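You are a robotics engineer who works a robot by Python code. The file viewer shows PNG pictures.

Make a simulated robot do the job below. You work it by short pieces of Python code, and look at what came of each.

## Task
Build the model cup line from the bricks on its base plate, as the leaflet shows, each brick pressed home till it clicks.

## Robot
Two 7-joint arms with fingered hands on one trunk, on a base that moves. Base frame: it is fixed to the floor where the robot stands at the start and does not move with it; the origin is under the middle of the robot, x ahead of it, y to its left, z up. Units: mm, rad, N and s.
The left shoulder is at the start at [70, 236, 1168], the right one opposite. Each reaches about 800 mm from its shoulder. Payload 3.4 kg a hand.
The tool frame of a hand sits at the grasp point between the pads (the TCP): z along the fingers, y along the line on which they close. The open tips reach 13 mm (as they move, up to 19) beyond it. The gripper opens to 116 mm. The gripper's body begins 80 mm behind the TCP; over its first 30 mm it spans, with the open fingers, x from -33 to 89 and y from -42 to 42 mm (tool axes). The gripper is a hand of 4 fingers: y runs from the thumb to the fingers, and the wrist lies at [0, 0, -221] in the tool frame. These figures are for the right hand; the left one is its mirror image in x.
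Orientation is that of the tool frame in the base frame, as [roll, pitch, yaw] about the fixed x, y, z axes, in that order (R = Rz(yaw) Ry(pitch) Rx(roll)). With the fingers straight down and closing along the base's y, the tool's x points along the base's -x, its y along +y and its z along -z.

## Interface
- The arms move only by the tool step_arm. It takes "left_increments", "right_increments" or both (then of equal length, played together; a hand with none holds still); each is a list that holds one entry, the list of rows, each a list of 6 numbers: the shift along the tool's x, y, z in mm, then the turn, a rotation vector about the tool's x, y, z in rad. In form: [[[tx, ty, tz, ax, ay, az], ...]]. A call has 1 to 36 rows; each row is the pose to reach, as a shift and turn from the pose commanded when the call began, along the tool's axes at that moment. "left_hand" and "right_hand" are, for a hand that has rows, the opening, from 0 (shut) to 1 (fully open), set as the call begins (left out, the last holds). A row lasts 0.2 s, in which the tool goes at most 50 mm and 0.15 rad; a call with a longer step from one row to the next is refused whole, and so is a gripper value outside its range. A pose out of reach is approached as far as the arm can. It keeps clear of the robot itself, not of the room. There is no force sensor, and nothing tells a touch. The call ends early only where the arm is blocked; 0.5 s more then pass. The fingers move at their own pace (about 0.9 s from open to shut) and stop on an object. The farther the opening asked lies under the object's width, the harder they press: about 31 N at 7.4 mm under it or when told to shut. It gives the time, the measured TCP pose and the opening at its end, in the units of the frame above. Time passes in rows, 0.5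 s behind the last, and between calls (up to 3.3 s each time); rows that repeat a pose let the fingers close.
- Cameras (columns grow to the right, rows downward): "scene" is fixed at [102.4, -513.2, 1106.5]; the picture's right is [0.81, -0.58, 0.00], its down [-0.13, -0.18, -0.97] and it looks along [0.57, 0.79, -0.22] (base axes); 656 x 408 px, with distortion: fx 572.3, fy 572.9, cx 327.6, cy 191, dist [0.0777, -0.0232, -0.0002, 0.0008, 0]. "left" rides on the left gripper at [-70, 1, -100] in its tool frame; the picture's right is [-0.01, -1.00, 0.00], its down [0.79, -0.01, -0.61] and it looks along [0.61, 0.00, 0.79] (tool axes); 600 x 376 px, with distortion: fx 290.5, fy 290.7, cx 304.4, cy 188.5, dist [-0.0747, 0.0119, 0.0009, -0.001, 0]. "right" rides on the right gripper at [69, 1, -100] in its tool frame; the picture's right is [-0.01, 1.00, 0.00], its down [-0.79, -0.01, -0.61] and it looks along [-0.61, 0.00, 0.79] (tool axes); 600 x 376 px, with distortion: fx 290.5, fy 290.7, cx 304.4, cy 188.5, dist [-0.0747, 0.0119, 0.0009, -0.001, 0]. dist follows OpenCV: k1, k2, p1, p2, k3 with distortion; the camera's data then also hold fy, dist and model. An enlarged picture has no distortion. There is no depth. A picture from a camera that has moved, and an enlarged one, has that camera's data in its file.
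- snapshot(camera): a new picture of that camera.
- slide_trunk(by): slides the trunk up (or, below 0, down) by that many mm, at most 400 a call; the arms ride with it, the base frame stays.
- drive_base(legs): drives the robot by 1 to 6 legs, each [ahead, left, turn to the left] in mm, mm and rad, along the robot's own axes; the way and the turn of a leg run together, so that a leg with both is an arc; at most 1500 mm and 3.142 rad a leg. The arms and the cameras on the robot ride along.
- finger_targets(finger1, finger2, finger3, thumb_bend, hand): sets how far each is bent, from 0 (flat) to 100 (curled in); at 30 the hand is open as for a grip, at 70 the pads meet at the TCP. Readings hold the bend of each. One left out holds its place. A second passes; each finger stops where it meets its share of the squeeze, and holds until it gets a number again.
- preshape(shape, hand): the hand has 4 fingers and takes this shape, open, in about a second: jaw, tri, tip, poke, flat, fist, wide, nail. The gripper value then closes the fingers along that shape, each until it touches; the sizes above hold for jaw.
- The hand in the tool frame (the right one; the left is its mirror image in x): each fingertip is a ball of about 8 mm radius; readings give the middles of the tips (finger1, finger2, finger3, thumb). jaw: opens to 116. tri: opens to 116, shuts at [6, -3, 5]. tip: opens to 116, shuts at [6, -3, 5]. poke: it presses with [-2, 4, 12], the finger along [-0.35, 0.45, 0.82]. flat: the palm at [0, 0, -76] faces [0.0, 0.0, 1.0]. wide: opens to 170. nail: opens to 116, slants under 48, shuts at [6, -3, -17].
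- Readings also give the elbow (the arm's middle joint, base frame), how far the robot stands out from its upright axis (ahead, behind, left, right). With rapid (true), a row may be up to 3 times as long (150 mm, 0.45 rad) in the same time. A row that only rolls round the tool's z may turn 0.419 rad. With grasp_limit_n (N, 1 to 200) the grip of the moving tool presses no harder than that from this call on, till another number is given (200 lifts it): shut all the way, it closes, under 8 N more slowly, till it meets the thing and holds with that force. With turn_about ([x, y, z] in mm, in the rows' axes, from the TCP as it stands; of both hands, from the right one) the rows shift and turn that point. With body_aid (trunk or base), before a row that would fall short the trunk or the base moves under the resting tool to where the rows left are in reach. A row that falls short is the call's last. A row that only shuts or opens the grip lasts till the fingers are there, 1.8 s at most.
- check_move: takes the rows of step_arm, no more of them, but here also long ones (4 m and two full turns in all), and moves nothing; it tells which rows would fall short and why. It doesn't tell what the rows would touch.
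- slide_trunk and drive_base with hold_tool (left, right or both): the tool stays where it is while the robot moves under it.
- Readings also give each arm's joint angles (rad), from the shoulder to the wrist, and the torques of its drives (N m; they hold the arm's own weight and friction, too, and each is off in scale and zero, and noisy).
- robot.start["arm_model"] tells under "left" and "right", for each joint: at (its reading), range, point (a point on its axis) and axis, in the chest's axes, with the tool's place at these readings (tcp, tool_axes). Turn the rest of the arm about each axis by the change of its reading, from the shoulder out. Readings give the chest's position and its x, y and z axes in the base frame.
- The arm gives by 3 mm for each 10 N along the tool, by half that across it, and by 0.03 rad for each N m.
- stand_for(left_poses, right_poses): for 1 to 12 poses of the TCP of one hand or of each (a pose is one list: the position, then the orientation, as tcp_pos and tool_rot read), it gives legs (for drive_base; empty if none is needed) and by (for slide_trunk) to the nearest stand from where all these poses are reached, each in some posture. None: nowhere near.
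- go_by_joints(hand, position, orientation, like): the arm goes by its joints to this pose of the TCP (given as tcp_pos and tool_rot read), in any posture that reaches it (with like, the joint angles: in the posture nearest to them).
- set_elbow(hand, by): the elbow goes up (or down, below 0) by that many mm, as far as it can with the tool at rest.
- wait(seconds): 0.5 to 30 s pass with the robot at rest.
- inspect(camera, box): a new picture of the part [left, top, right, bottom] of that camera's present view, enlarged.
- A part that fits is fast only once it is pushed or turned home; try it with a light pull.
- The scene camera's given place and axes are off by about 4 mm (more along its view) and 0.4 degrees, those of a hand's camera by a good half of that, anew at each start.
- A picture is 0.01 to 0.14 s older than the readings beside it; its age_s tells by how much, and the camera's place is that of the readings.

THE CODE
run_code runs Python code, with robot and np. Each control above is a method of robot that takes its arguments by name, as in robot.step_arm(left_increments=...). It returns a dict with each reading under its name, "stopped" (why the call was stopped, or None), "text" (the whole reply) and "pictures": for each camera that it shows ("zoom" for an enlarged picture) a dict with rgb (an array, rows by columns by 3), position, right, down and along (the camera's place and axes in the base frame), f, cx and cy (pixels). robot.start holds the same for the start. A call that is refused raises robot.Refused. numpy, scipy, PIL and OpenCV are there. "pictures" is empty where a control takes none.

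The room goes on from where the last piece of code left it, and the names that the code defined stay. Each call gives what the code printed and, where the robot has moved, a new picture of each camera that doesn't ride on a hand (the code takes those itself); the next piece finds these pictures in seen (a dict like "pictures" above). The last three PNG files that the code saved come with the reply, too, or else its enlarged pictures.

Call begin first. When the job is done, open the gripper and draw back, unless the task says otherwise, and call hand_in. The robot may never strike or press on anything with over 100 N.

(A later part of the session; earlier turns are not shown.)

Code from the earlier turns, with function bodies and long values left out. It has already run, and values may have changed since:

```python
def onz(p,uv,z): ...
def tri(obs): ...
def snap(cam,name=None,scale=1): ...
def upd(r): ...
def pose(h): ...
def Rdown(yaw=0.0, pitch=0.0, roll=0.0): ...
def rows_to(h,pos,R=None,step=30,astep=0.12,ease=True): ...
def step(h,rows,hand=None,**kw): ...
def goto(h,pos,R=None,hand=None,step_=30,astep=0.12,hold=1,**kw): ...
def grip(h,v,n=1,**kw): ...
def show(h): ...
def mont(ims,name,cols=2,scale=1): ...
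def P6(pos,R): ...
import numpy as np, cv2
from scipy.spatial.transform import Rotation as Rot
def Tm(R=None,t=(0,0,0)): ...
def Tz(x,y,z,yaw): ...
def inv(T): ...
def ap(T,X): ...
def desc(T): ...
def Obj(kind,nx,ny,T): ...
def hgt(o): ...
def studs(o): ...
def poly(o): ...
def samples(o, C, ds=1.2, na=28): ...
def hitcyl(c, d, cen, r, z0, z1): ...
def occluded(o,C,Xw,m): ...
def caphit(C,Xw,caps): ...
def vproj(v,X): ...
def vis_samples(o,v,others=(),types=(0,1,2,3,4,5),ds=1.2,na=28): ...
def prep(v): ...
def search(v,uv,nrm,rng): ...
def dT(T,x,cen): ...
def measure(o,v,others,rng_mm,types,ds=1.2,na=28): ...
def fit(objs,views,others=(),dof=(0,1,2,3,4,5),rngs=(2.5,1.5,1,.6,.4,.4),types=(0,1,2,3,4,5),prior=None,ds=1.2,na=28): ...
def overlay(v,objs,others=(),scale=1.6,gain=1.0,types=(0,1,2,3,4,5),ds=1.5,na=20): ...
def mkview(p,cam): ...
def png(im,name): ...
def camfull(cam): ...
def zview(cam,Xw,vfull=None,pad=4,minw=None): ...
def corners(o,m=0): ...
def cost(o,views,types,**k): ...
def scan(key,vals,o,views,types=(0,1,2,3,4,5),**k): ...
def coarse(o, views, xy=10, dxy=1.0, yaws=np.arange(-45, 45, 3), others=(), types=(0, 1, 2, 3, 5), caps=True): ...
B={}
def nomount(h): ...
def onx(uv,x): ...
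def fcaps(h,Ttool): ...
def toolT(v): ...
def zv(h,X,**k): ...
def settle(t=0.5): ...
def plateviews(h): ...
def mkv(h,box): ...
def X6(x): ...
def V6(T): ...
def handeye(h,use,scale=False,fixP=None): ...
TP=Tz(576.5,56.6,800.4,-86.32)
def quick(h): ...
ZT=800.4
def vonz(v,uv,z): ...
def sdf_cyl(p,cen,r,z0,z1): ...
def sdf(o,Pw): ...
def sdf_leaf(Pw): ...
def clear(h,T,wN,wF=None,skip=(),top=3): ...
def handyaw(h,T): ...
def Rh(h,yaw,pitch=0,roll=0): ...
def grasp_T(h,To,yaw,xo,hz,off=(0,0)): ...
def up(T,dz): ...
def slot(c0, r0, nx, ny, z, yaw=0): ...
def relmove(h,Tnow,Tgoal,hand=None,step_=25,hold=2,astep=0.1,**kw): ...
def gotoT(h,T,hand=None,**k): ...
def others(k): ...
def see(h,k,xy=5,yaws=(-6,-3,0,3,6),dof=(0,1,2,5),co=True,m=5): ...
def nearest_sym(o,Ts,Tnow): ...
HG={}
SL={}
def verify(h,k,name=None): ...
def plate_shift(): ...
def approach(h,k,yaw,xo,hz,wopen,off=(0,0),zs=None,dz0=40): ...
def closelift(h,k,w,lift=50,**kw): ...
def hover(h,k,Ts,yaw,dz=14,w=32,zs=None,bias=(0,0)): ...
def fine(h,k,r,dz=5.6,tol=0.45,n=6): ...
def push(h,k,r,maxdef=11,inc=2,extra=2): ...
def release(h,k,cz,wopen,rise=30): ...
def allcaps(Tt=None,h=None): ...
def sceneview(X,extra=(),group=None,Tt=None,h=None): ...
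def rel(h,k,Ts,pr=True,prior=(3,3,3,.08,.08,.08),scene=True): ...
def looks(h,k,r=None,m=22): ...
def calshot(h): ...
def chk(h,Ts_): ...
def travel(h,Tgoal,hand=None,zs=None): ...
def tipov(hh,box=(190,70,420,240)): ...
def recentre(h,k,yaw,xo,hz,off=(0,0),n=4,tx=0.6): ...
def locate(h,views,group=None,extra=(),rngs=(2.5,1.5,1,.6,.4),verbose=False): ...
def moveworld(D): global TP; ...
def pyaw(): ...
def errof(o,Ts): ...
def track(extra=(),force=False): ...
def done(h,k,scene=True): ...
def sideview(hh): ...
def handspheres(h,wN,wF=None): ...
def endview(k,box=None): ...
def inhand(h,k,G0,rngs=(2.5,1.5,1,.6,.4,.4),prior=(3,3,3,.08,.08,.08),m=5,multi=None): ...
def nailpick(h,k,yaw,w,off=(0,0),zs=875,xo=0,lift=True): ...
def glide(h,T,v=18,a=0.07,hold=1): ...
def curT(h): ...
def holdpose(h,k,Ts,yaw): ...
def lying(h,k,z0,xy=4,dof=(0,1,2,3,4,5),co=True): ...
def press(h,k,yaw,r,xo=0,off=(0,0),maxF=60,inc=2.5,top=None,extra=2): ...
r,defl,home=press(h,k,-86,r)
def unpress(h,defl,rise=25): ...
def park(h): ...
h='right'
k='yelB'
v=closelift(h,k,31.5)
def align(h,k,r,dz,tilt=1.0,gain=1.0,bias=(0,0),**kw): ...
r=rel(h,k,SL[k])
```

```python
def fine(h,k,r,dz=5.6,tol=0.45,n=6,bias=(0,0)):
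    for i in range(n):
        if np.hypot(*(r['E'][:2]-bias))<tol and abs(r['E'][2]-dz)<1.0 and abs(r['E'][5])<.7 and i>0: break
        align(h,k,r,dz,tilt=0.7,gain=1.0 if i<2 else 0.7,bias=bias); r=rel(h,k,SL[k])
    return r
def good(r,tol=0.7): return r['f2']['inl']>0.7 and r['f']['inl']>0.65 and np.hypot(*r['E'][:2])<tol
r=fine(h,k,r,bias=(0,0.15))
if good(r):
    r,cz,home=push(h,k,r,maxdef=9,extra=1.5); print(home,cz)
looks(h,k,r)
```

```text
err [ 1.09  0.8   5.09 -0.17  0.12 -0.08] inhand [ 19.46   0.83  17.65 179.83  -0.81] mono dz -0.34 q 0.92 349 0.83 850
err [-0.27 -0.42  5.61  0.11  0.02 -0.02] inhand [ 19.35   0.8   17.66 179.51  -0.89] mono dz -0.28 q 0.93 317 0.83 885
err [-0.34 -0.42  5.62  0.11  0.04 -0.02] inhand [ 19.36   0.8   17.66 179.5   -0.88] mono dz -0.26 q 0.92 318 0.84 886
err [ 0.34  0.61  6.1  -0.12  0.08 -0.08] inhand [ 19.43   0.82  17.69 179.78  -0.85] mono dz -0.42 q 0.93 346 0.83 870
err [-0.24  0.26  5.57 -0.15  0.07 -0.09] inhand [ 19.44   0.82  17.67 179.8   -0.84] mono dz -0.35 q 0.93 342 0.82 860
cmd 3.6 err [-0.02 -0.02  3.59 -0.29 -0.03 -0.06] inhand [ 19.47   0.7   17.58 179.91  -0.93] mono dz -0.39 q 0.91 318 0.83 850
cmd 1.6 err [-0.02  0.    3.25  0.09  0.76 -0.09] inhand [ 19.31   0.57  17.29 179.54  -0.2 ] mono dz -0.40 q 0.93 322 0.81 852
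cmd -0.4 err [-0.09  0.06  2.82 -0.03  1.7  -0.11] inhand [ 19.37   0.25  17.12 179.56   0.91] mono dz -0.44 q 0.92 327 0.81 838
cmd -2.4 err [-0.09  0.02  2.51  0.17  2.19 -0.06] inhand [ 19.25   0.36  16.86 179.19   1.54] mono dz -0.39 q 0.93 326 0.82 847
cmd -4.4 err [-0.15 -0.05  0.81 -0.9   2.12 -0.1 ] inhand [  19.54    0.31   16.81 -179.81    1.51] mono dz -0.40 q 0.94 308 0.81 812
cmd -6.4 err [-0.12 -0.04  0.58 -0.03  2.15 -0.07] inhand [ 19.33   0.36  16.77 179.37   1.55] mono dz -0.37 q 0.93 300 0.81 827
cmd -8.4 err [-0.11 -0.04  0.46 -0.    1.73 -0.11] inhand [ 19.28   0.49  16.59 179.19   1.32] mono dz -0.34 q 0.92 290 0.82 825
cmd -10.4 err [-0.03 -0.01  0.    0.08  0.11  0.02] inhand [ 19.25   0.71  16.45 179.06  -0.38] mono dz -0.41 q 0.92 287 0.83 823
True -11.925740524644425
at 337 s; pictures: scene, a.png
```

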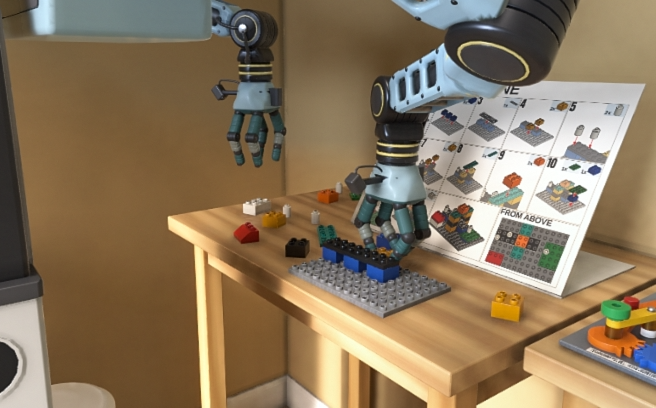

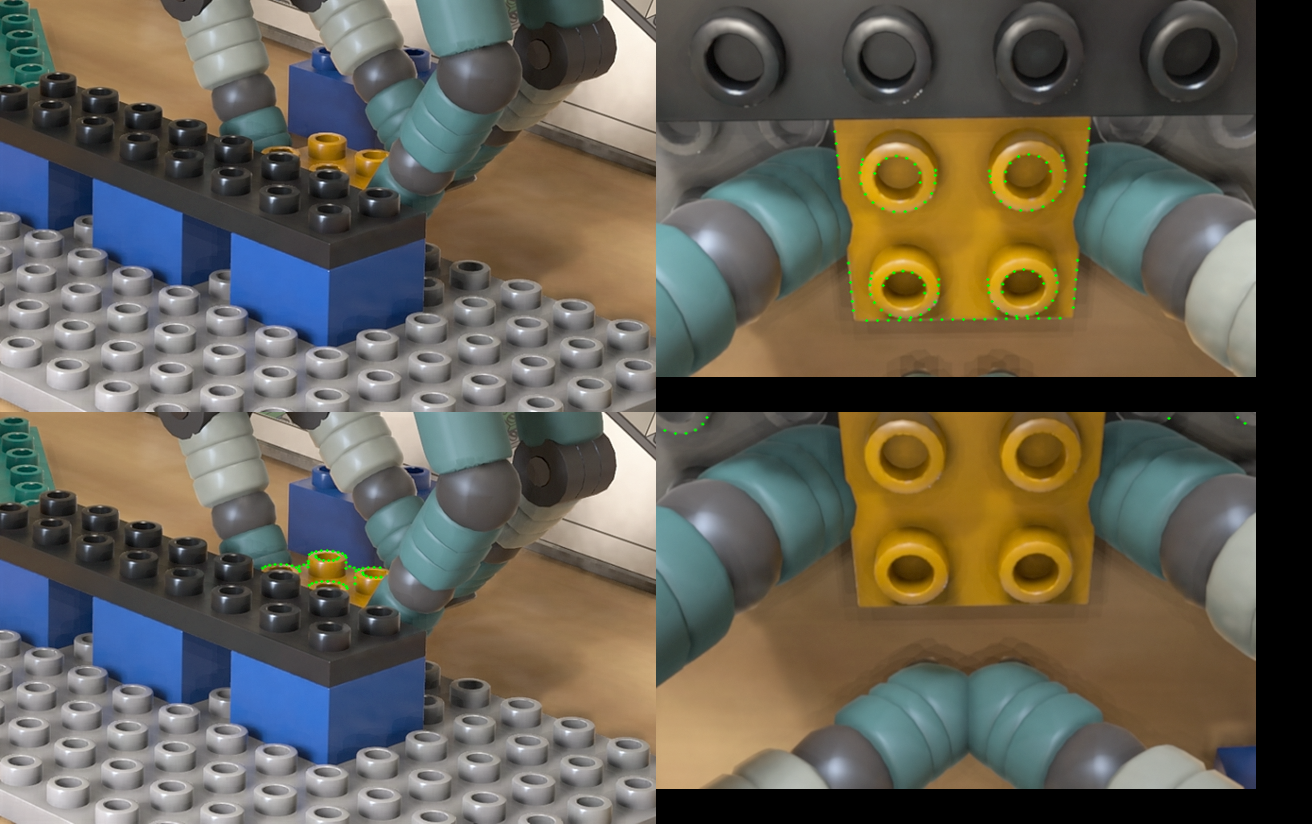

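```python
release(h,k,cz-0.5,41,rise=35); done(h,k)
k='yelC'
v=approach(h,k,27,-19,15.2,45,zs=885)
v=closelift(h,k,31.5); png(overlay(v,B[k]),'c.png')
```

```text
plate moved [-0.16 -0.26  0.1 ] 0.88 now [574.47  59.05 -85.54]
verify right yelB [ 0.01 -0.48  0.85 -0.29 -0.04 -0.06] 0.97 218
verify scene yelB [-0.06  0.03 -0.04  0.1   0.19 -0.  ] 0.97 116
yaw 27 clear [('table', 7.0), ('base', 46.1), ('leaf', 77.6)]
seen [ 648.66 -118.39  799.94    0.      0.     27.2 ] 0.86 236
 grasp err [ 1.33 -0.07 -0.54  0.19 -0.43 -0.01] 0.9
 grasp err [ 0.27  0.23  0.03 -0.14  0.36  0.03] 0.9
closed [ -18.43   -0.09   19.46  179.88   -1.16 -179.86] 0.9 [74.0, 61.0, 61.0, 65.0]
lifted [ -19.07    0.11   19.92 -179.88   -0.81  179.95] 0.94
at 352 s; pictures: scene, b.png, c.png
```

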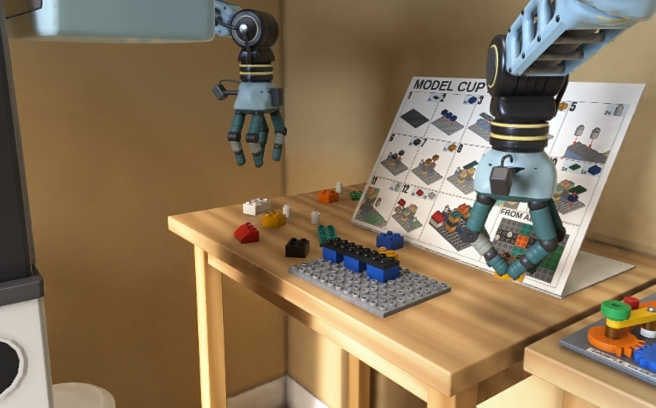

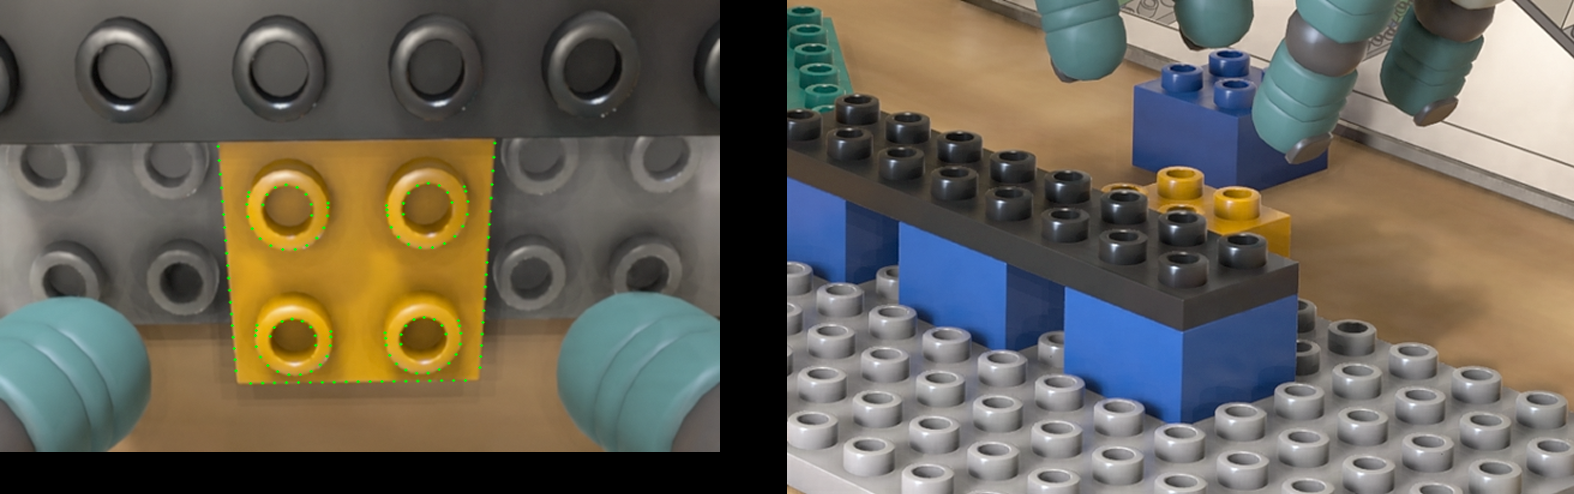

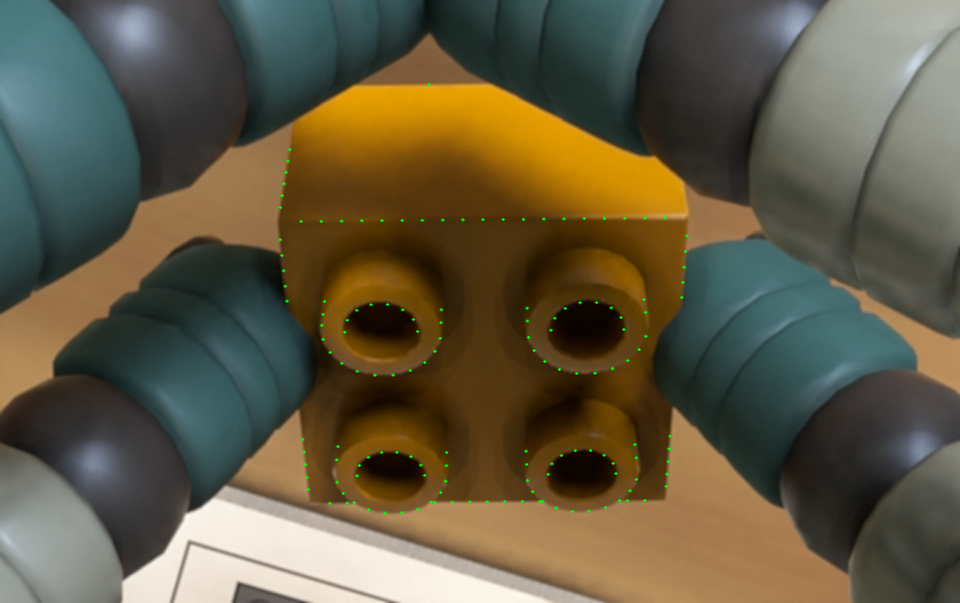

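```python
r=hover(h,k,slot(4,4,2,2,0),4,dz=36,zs=885,bias=(0,-4))
align(h,k,r,22,bias=(0,-3.2),step_=8); r=rel(h,k,SL[k])
align(h,k,r,8,bias=(0,-1.8),step_=8); r=rel(h,k,SL[k])
r=fine(h,k,r,bias=(0,-0.15))
home=False
if good(r):
    r,cz,home=push(h,k,r,maxdef=10,extra=1.5); print(home,cz)
looks(h,k,r)
if home: release(h,k,cz-0.5,41,rise=35); done(h,k)
```

```text
yaw 4 [('base', 2.3), ('blkpl', 7.7), ('blueC', 8.1)] [('base', 2.4), ('blkpl', 7.7), ('blueC', 8.1)]
err [-0.57 -5.09 36.31  0.46 -0.06 -0.18] inhand [ -18.97    0.03   19.56 -179.94   -0.26] mono dz -0.28 q 0.93 318 0.79 1013
err [-0.07 -2.53 21.91 -0.03 -0.07 -0.36] inhand [-18.92  -0.07  19.51 179.85  -0.25] mono dz -0.26 q 0.91 316 0.79 838
err [-0.2  -1.06  8.08 -0.24  0.06  0.3 ] inhand [-18.82  -0.07  19.44 180.    -0.34] mono dz -0.11 q 0.94 310 0.78 879
err [ 0.59 -0.09  5.03  0.04 -0.23  0.39] inhand [ -18.87   -0.05   19.52 -179.93   -0.38] mono dz -0.20 q 0.88 309 0.77 869
err [ 0.66  0.12  5.7   0.15 -0.39 -0.19] inhand [-19.12  -0.11  19.71 179.97  -0.21] mono dz -0.43 q 0.87 315 0.79 874
err [-1.24 -0.06  5.65 -0.02  0.42 -0.07] inhand [ -18.99   -0.02   19.58 -179.87   -0.25] mono dz -0.23 q 0.91 310 0.77 870
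err [ 1.2  -0.89  7.21 -0.28  1.05  0.02] inhand [ -19.07   -0.05   19.63 -179.91   -0.14] mono dz -0.31 q 0.83 307 0.59 719
err [-0.95  0.22  4.67 -0.1  -0.44  0.2 ] inhand [ -18.8     0.03   19.56 -179.82   -0.63] mono dz -0.19 q 0.88 312 0.79 862
err [ 0.26 -0.07  5.11  0.21 -0.62 -0.08] inhand [ -18.93   -0.08   19.56 -179.99   -0.34] mono dz -0.27 q 0.89 311 0.76 866
cmd 3.1 err [ 0.   -0.21  3.99 -0.37 -0.42  0.08] inhand [ -18.66    0.01   19.48 -179.8    -0.94] mono dz -0.24 q 0.85 305 0.78 857
cmd 1.1 err [ 0.04 -0.17  3.46 -1.07 -0.81 -0.02] inhand [-18.34  -0.33  19.07 179.83  -1.74] mono dz -0.23 q 0.9 312 0.76 868
cmd -0.9 err [ 0.   -0.19  3.19 -1.15 -0.58 -0.01] inhand [ -18.29   -0.3    18.75 -179.95   -1.92] mono dz -0.26 q 0.92 312 0.75 867
cmd -2.9 err [ 0.01 -0.27  0.91 -1.27 -0.47  0.02] inhand [ -18.17   -0.36   18.53 -179.8    -2.12] mono dz -0.18 q 0.91 288 0.75 861
cmd -4.9 err [-0.01 -0.23  0.25 -0.23 -0.09 -0.02] inhand [ -18.42   -0.36   18.35 -179.45   -1.13] mono dz -0.24 q 0.89 279 0.77 829
True -6.39062629950638
plate moved [ 0.82  0.13 -0.01] 0.88 now [574.66  58.23 -85.55]
verify right yelC [-0.09 -0.54  0.82 -0.22  0.11  0.07] 0.88 295
verify scene yelC [ 0.12 -0.14  0.07 -0.42 -0.34  0.  ] 0.9 206
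at 371 s; pictures: scene, a.png, b.png
```

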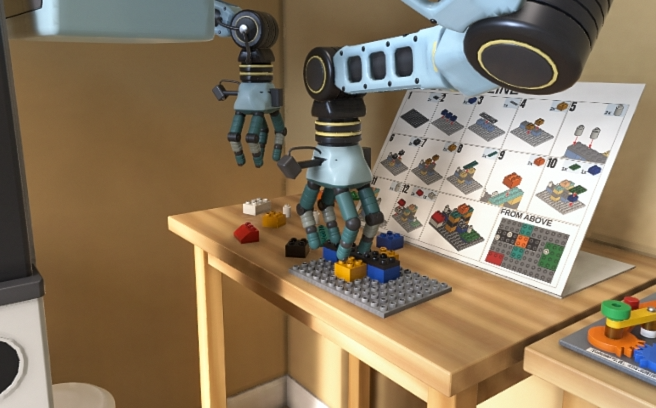

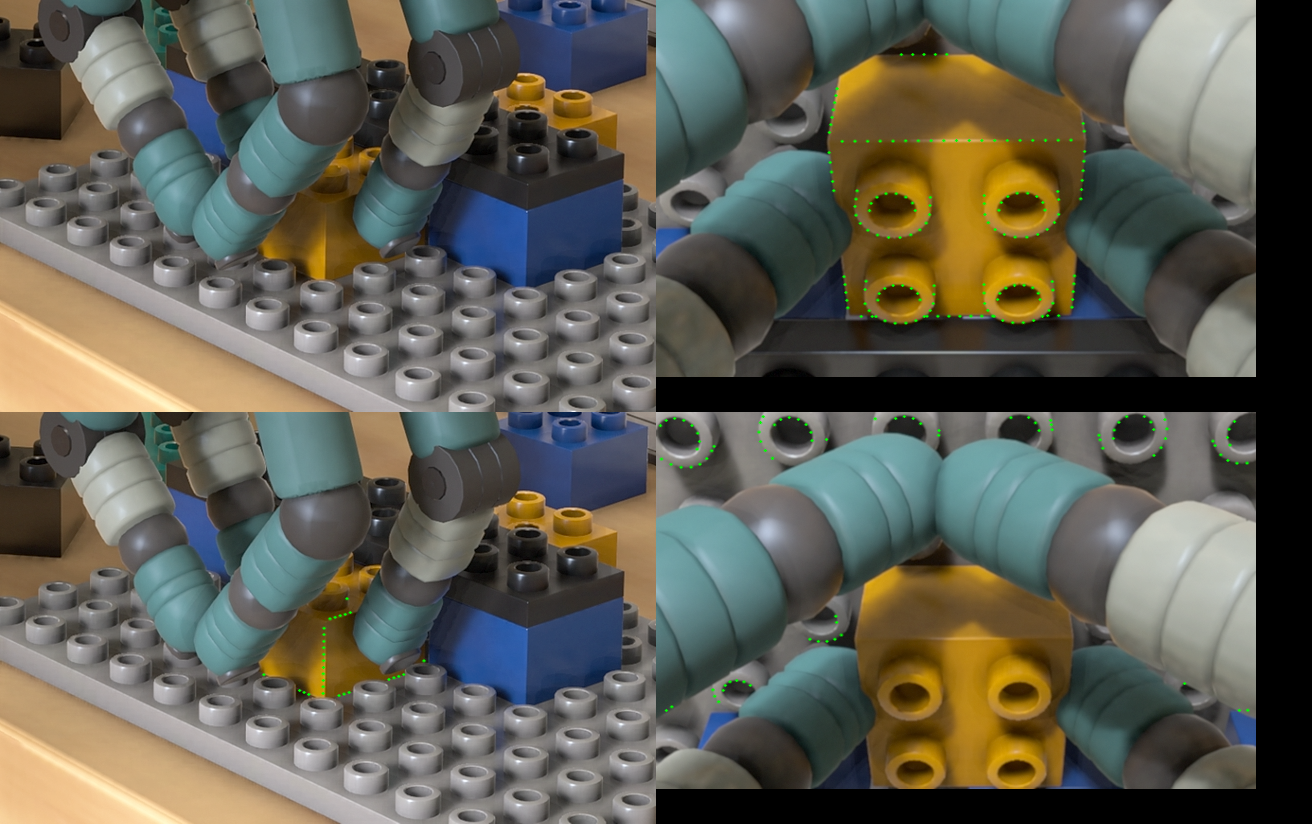

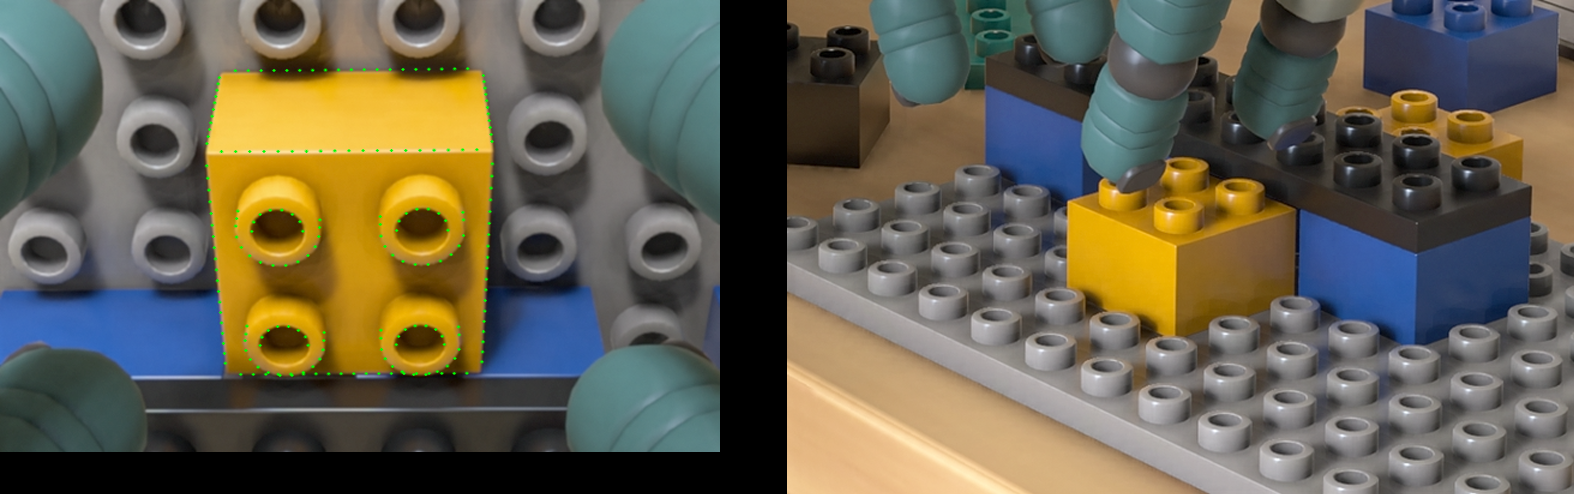

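```python
park('right'); h='left'; k='r2'
for kk in('r1','r2'):
    for yw in(-20,-45,-86,-120,-150):
        print(kk,yw,clear(h,grasp_T(h,Tz(*B[kk]['T'][:3,3],yw),yw,19,14.5),30,skip=[kk]))
def see(h,k,xy=5,yaws=(-6,-3,0,3,6),dof=(0,1,2,5),co=True,m=5):
    o=B[k]; camfull(h); v=zv(h,corners(o,m))
    if o['kind']=='round': yaws=[0]; dof=(0,1); o['T'][2,3]=ZT
    if co: coarse(o,[v],xy=xy,yaws=yaws,others=others(k),dxy=0.7 if o['kind']=='round' else 1.0)
    f=fit(o,[v],others=others(k),dof=dof,rngs=(1.5,1,.6,.4,.4),prior=[5,5,1.5,.1,.1,.2])
    return v,f
ims=[]
for kk in('r1','r2','orange'):
    v,f=see(h,kk,xy=7); print(kk,desc(B[kk]['T']),f['inl']); ims.append(overlay(v,B[kk],scale=1,ds=3))
mont(ims,'a.png'); 
for kk in('r1','r2'): 
    v=zv(h,corners(B[kk],5)); scan('rc',np.arange(7.4,8.1,.1),B[kk],[v],dof=(0,1))
```

```text
r1 -20 [('table', 6.3), ('r2', 12.2), ('yelA', 18.5)]
r1 -45 [('table', 6.3), ('r2', 7.2), ('yelA', 12.1)]
r1 -86 [('yelA', 0.9), ('table', 6.3), ('r2', 18.6)]
r1 -120 [('yelA', -4.3), ('table', 6.3), ('r2', 6.8)]
r1 -150 [('yelA', 5.5), ('table', 6.3), ('white', 15.2)]
r2 -20 [('table', 6.3), ('teal', 12.9), ('leaf', 20.9)]
r2 -45 [('teal', 5.9), ('table', 6.3), ('leaf', 22.3)]
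r2 -86 [('teal', -0.3), ('table', 6.3), ('leaf', 14.8)]
r2 -120 [('teal', 1.8), ('table', 6.3), ('yelA', 14.3)]
r2 -150 [('teal', 0.6), ('table', 6.3), ('yelA', 7.4)]
r1 [657.47 402.65 800.4    0.     0.     0.  ] 0.95
r2 [676.79 334.   800.4    0.     0.     0.  ] 0.86
orange [794.28 454.45 799.1    0.     0.    12.13] 0.95
rc [(7.4, 0.163), (7.5, 0.131), (7.6, 0.098), (7.7, 0.073), (7.8, 0.058), (7.9, 0.061), (8.0, 0.08)]
rc [(7.4, 0.444), (7.5, 0.356), (7.6, 0.317), (7.7, 0.239), (7.8, 0.198), (7.9, 0.282), (8.0, 0.363)]
at 375 s; pictures: scene, a.png
```

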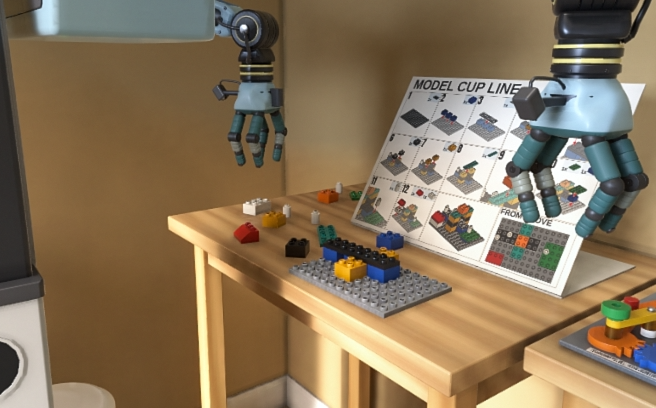

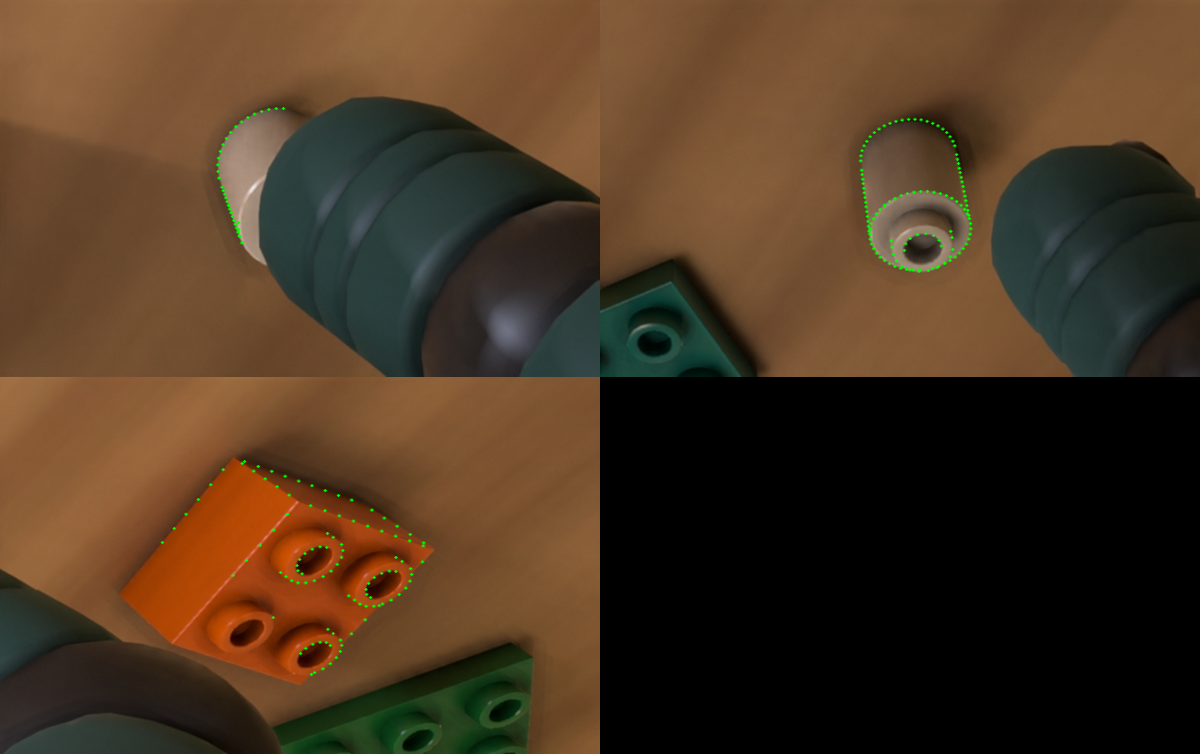

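```python
k='r2'; B[k]['T']=Tz(*B[k]['T'][:3,3],-25)
v=approach(h,k,-25,19,14.8,28,zs=885); v=recentre(h,k,-25,19,14.8,tx=0.4,n=5)
ims=[overlay(zv(h,corners(B[k],12)),B[k],scale=1.2,gain=1.2)]
grip(h,19/116,grasp_limit_n=18); grip(h,0,n=2,grasp_limit_n=18); show(h)
G,v,f=inhand(h,k,HG[k]); print('closed',desc(G),f['inl']); ims.append(overlay(v,B[k],scale=1.2,gain=1.2))
step(h,[[0,0,-z,0,0,0] for z in(3,8,12,12)]); settle(1.5)
G,v,f=inhand(h,k,G); print('lifted',desc(G),f['inl']); HG[k]=G; ims.append(overlay(v,B[k],scale=1.2,gain=1.2)); ims.append(overlay(zv('scene',corners(B[k],5)),B[k],scale=1.1,gain=1.2))
mont(ims,'a.png')
```

```text
yaw -25 clear [('table', 6.6), ('teal', 15.2), ('leaf', 19.3)]
seen [679.06 334.   800.4    0.     0.   -25.  ] 0.98 93
 grasp err [-0.24  0.24 -0.73 -0.16  0.11  0.12] 0.92
 grasp err [-0.25  0.24 -0.73 -0.16  0.11  0.12] 0.91
left [695.7, 325.6, 818.6] [-3.14, 0.001, -0.433] w 15.5 bend [68.0, 72.0, 72.0, 64.0] tips [[-18.9, 11.6, 3.2], [19.4, 5.8, 0.6], [19.1, -5.0, 0.7], [-17.8, -14.2, 3.2]]
closed [ -18.74   -1.35   18.84 -179.91    0.63    0.11] 0.99
lifted [-18.86  -1.27  18.61 179.92   0.65   0.12] 0.92
at 384 s; pictures: scene, a.png
```

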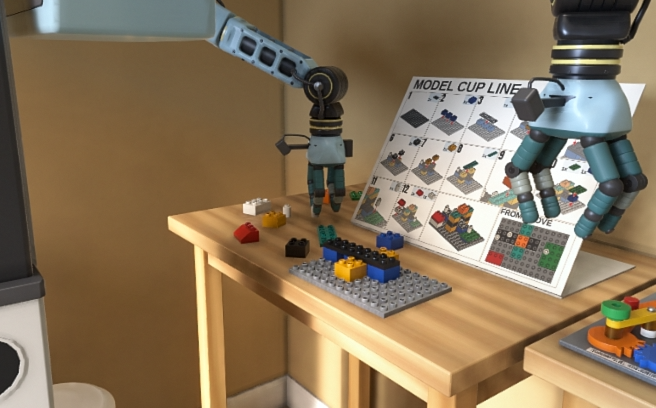

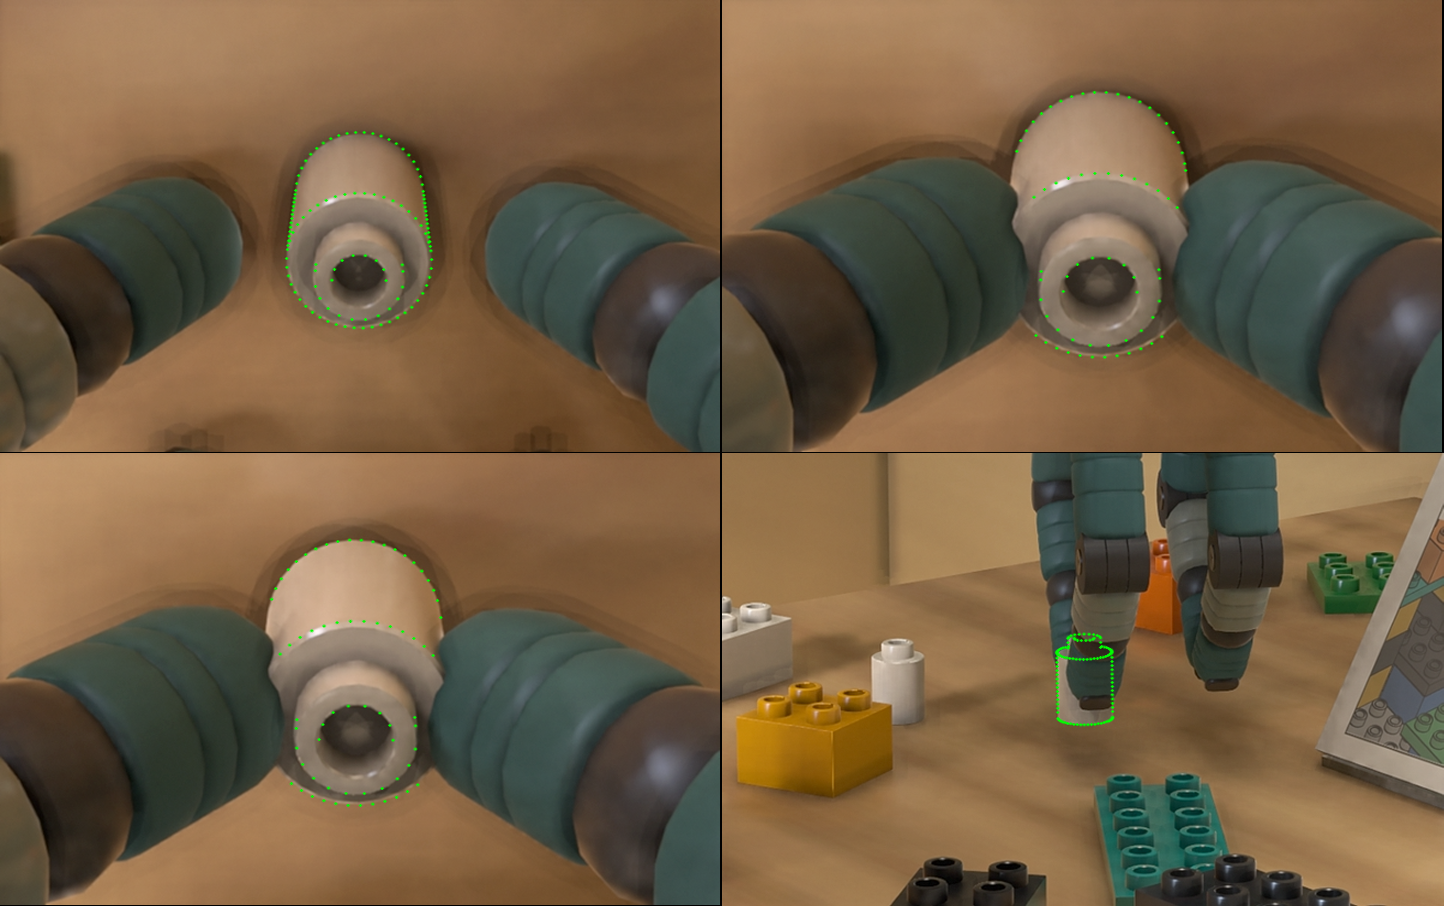

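```python
Tt=holdpose(h,k,slot(0,3,1,1,25.6),-86); print(handyaw(h,Tt),clear(h,Tt,16,0,skip=[k]),clear(h,Tt,26,skip=[k]))
T=curT(h); glide(h,Tm(T[:3,:3],[T[0,3],T[1,3],885]),v=25); glide(h,Tm(Rh(h,-50),[640,300,885]),v=30,a=.1,hold=0); glide(h,up(Tt,34),v=30,a=.1); glide(h,up(Tt,14))
r=rel(h,k,SL[k],prior=(2,2,2,.03,.03,.03)); align(h,k,r,8,tilt=.5); r=rel(h,k,SL[k],prior=(2,2,2,.03,.03,.03)); looks(h,k,r,m=10)
```

```text
-86.0 [('blkpl', 1.6), ('blueA', 8.0), ('blueC', 9.1)] [('blkpl', 1.5), ('blueA', 8.0), ('blueC', 8.6)]
err [-0.88 -3.21 13.03 -0.83  0.15 -0.  ] inhand [-18.92  -1.55  18.52 178.97   0.62] mono dz 0.42 q 0.94 77 0.86 1434
err [-0.49  0.58  8.32 -0.64 -0.11 -0.  ] inhand [-18.91  -1.52  18.59 178.87   0.59] mono dz 0.33 q 0.93 79 0.86 1419
at 392 s; pictures: scene, a.png
```

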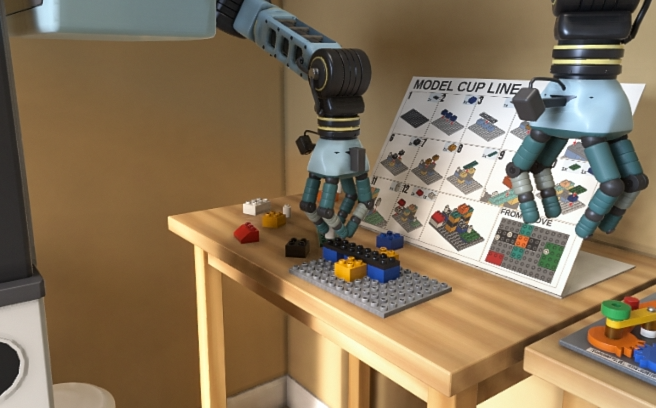

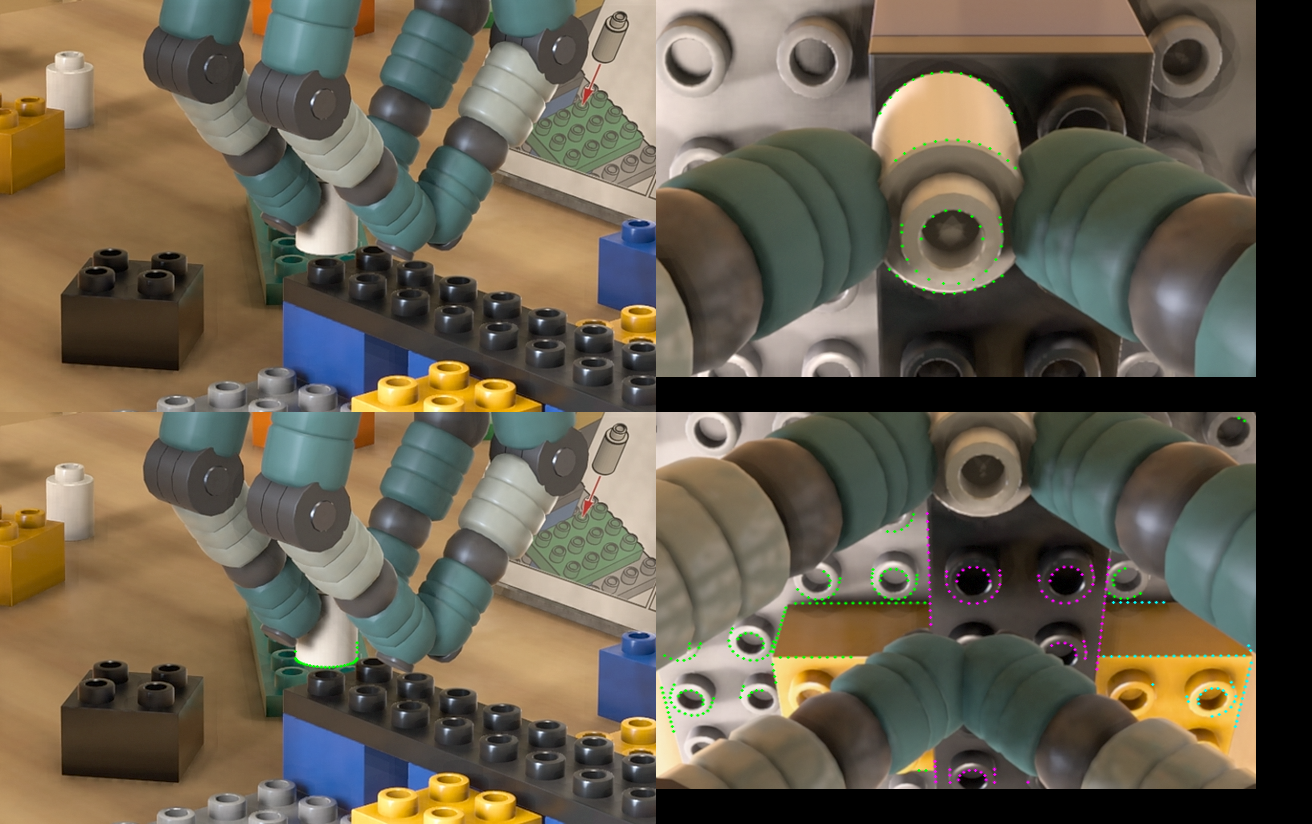

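```python
r=fine(h,k,r); home=False
if good(r):
    r,cz,home=push(h,k,r,maxdef=5,inc=1.5,extra=1.5); print(home,cz)
looks(h,k,r,m=10)
```

```text
err [-0.58  0.53  6.24 -0.04 -0.   -0.  ] inhand [-18.92  -1.51  18.58 178.82   0.6 ] mono dz 0.40 q 0.92 79 0.87 1383
err [ 0.17  0.67  5.55 -0.04  0.01 -0.  ] inhand [-18.89  -1.52  18.65 178.82   0.6 ] mono dz 0.31 q 0.94 79 0.87 1386
err [-0.    0.07  5.91 -0.01  0.01 -0.  ] inhand [-18.92  -1.51  18.6  178.83   0.57] mono dz 0.36 q 0.93 79 0.86 1399
cmd 4.4 err [-0.14 -0.38  4.79 -0.03  0.02 -0.  ] inhand [-18.9   -1.51  18.62 178.81   0.58] mono dz 0.37 q 0.89 78 0.86 1386
cmd 2.9 err [ 0.08  0.04  3.45 -0.39 -1.03  0.  ] inhand [-18.54  -1.4   18.59 178.48   1.64] mono dz 0.24 q 0.93 78 0.87 1386
cmd 1.4 err [ 0.07 -0.02  2.9   0.15 -1.16  0.  ] inhand [-18.52  -1.64  18.27 178.96   1.79] mono dz 0.33 q 0.95 76 0.88 1400
cmd -0.1 err [ 0.02 -0.02  0.92 -0.12 -0.44  0.  ] inhand [-18.79  -1.56  18.1  178.68   1.14] mono dz 0.40 q 0.93 74 0.87 1413
cmd -1.6 err [ 0.06 -0.    0.26 -0.32 -0.01 -0.  ] inhand [-18.9   -1.44  18.05 178.49   0.73] mono dz 1.97 q 0.95 75 0.88 1441
cmd -3.1 err [ 0.08 -0.01  0.17  0.12 -0.5   0.  ] inhand [-18.82  -1.61  17.62 178.86   1.31] mono dz 0.33 q 0.93 74 0.87 1438
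True -4.589218460084112
at 399 s; pictures: scene, a.png
```

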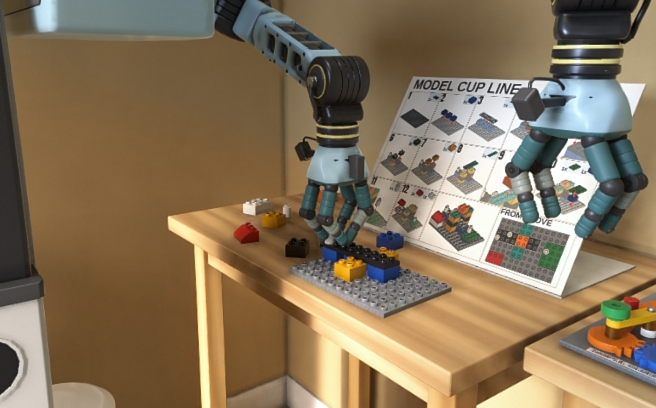

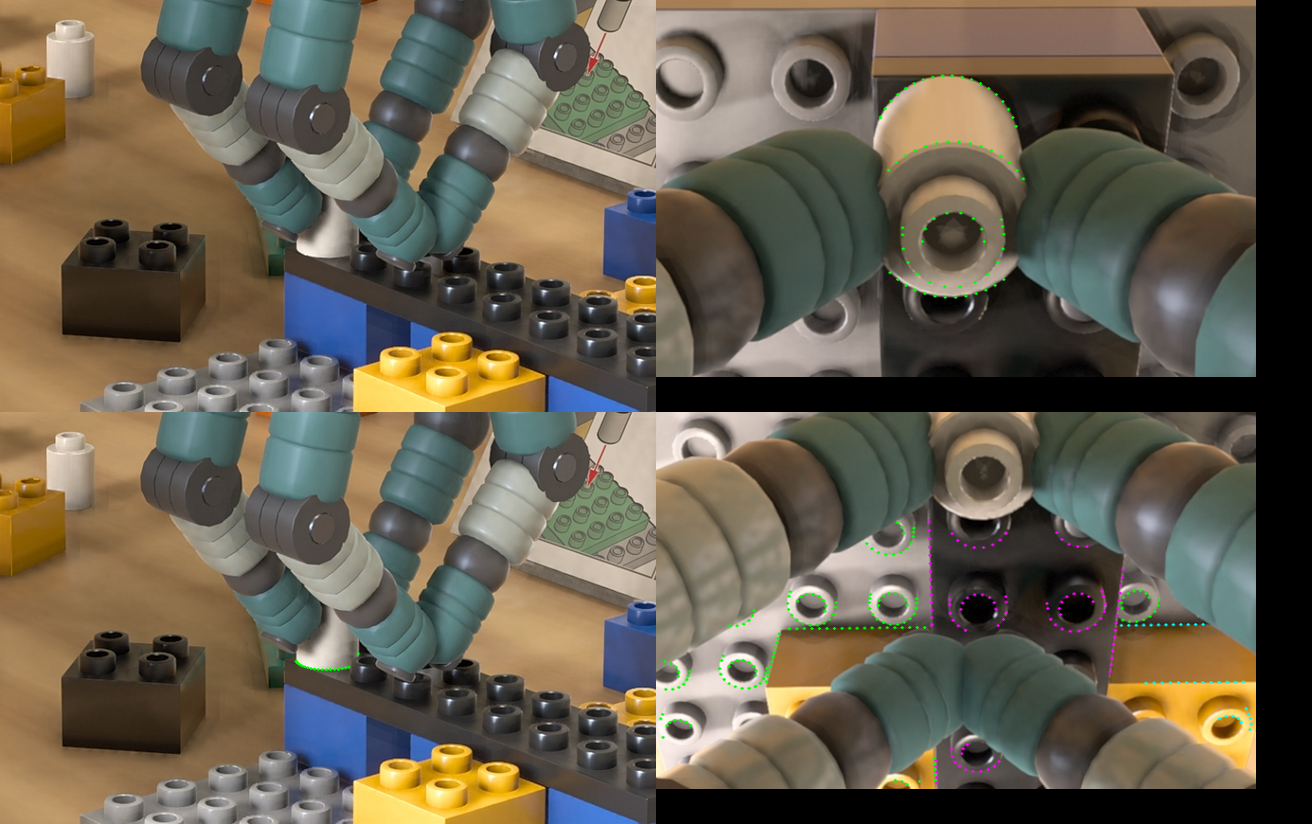

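```python
release(h,k,cz-0.8,27,rise=35); done(h,k)
def pickround(h,k,yaw,zs=890,hz=15.2):
    B[k]['T']=Tz(*B[k]['T'][:3,3],yaw)
    v=approach(h,k,yaw,19,hz,28,zs=zs); v=recentre(h,k,yaw,19,hz,tx=0.4,n=5)
    grip(h,19/116,grasp_limit_n=18); grip(h,0,n=2,grasp_limit_n=18)
    G,v,f=inhand(h,k,HG[k]); print('closed',desc(G),f['inl'])
    step(h,[[0,0,-z,0,0,0] for z in(3,8,15,25,25)])
    G,v,f=inhand(h,k,G); print('lifted',desc(G),f['inl']); HG[k]=G; png(overlay(v,B[k],scale=1.2,gain=1.2),'c.png')
k='r1'; pickround(h,k,-30)
```

```text
plate moved [-0.28  0.25  0.06] 0.87 now [574.89  58.54 -85.49]
verify left r2 [ 1.25  0.05  0.9  -0.   -0.27  0.  ] 0.95 93
verify scene r2 [ 0.27 -0.12 -0.02 -0.36 -0.81  0.  ] 0.89 82
yaw -30 clear [('table', 7.0), ('yelA', 15.8), ('white', 27.8)]
seen [657.79 403.84 800.4    0.     0.   -30.  ] 0.9 95
 grasp err [ 0.39  0.87 -1.5  -0.02  0.17  0.28] 0.89
 grasp err [-0.33 -0.03  0.7   0.02 -0.25 -0.12] 0.91
 grasp err [-0.33 -0.03  0.7   0.02 -0.25 -0.12] 0.9
closed [ -19.21   -0.62   19.23 -179.82    0.19   -0.12] 0.97
lifted [ -18.99   -0.62   19.85 -178.71   -1.53   -0.14] 0.83
at 413 s; pictures: scene, b.png, c.png
```

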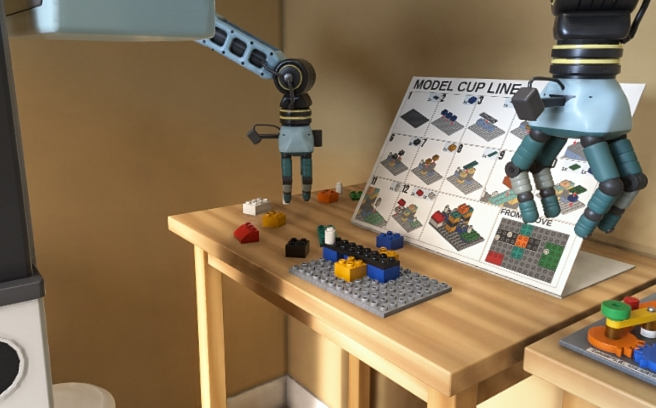

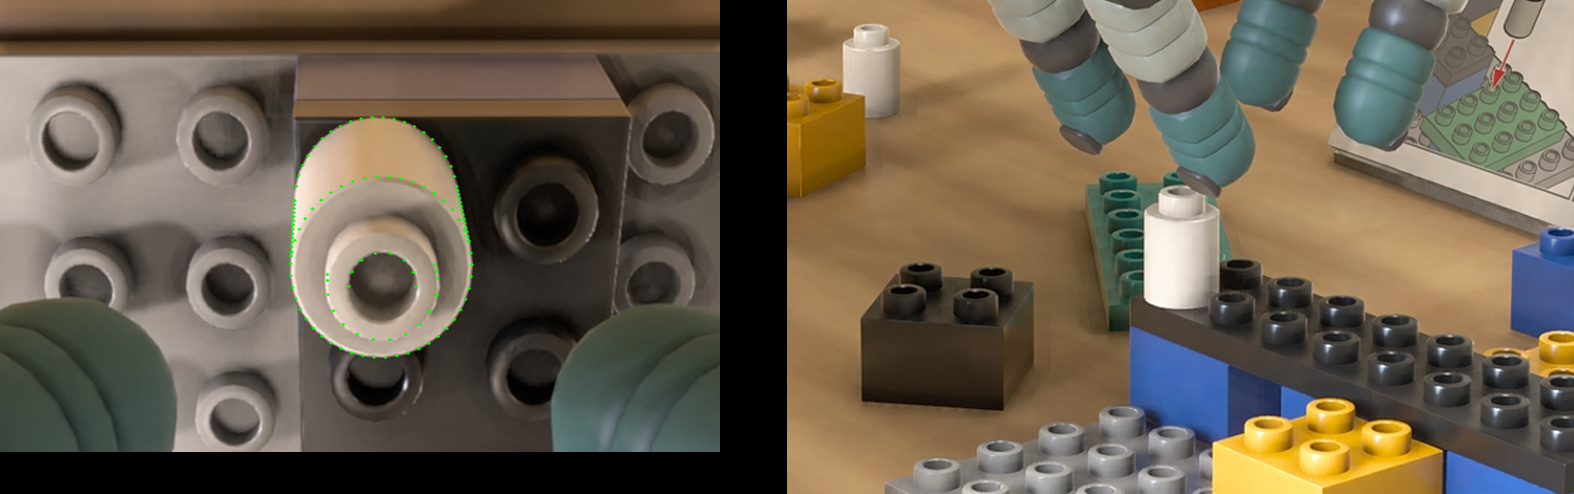

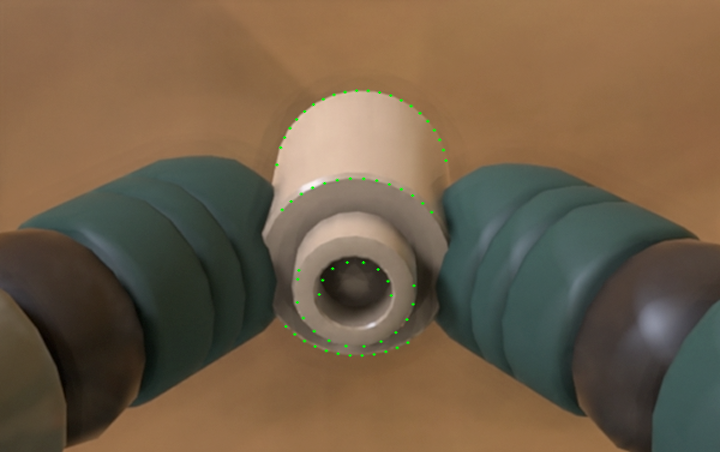

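```python
HG[k]=Tm(Rot.from_euler('xyz',[-179.82,0.19,-0.12],degrees=True).as_matrix(),[-19.21,-0.62,19.23])
G,v,f=inhand(h,k,HG[k],rngs=(.8,.5,.4),prior=(1,1,1,.02,.02,.02)); print(desc(G),f['inl']); HG[k]=G
Tt=holdpose(h,k,slot(2,2,1,1,25.6),-86); print(handyaw(h,Tt),clear(h,Tt,16,0,skip=[k]),clear(h,Tt,27,skip=[k],top=5))
T=curT(h); glide(h,Tm(T[:3,:3],[T[0,3],T[1,3],890]),v=25); glide(h,Tm(Rh(h,-50),[640,300,890]),v=30,a=.1,hold=0); glide(h,up(Tt,38),v=30,a=.1); glide(h,up(Tt,14))
r=rel(h,k,SL[k],prior=(2,2,2,.03,.03,.03)); align(h,k,r,8,tilt=.5); r=rel(h,k,SL[k],prior=(2,2,2,.03,.03,.03))
r=fine(h,k,r); home=False
if good(r):
    r,cz,home=push(h,k,r,maxdef=4,inc=1.5,extra=1.5); print(home,cz)
looks(h,k,r,m=10)
if home: release(h,k,cz-0.8,27,rise=35); done(h,k)
```

```text
[ -19.29   -0.58   18.66 -178.97   -0.04   -0.12] 0.82
-86.0 [('blkpl', 2.0), ('blueC', 8.7), ('yelB', 9.1)] [('blkpl', 2.1), ('yelB', 8.1), ('blueC', 9.0), ('yelC', 9.9), ('blueA', 12.6)]
err [-3.04 -1.15 17.36  0.53 -0.47 -0.  ] inhand [ -19.98   -0.75   17.15 -178.47    0.21] mono dz 2.11 q 0.96 86 0.86 1532
err [ 0.29 -0.8   8.78  0.11 -0.21  0.  ] inhand [ -19.96   -0.8    17.24 -178.52    0.29] mono dz 0.46 q 0.98 83 0.85 1447
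err [ 0.29 -1.1   4.72  0.13 -0.09 -0.  ] inhand [ -19.89   -0.82   17.48 -178.5     0.2 ] mono dz 0.20 q 0.95 83 0.85 1435
err [ 0.2   0.75  5.65  0.11 -0.2   0.  ] inhand [ -19.93   -0.79   17.37 -178.55    0.26] mono dz 0.38 q 0.97 83 0.86 1450
err [-0.01  0.85  5.79  0.12 -0.21  0.  ] inhand [ -19.94   -0.79   17.33 -178.54    0.26] mono dz 0.39 q 0.95 83 0.86 1448
err [-0.39  0.08  5.36 -0.32  0.13 -0.  ] inhand [ -19.93   -0.8    17.33 -178.53    0.3 ] mono dz 0.33 q 0.96 82 0.86 1455
cmd 3.9 err [-0.59 -0.38  5.21 -0.38  0.18 -0.  ] inhand [ -19.97   -0.78   17.28 -178.56    0.26] mono dz 0.39 q 0.94 83 0.83 1456
cmd 2.4 err [-0.5  -0.51  4.34 -0.09  0.19  0.  ] inhand [ -19.96   -0.86   17.18 -178.32    0.28] mono dz 0.30 q 0.94 83 0.87 1439
cmd 0.9 err [-0.16  0.03  3.67  0.71  2.44  0.  ] inhand [ -20.31   -0.94   16.46 -177.57   -1.93] mono dz 0.86 q 0.67 85 0.86 1436
cmd -0.6 err [-0.16 -0.01  2.55  1.3   1.87  0.  ] inhand [ -20.24   -0.97   16.4  -176.98   -1.35] mono dz 2.69 q 0.62 82 0.88 1435
cmd -2.1 err [-0.17 -0.05  1.31  1.33  2.69  0.  ] inhand [ -20.54   -0.94   16.39 -176.96   -2.14] mono dz -4.45 q 0.62 80 0.87 1433
cmd -3.6 err [-0.21 -0.08  1.24  1.43  1.22 -0.  ] inhand [ -20.05   -1.03   15.95 -176.91   -0.67] mono dz -0.81 q 0.62 75 0.87 1435
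cmd -5.1 err [ 0.02 -0.18  0.48 -2.12  0.31 -0.  ] inhand [-20.06  -1.05  16.3  179.48   0.37] mono dz -1.22 q 0.88 78 0.87 1442
False -5.135041579468975
at 427 s; pictures: scene, a.png
```

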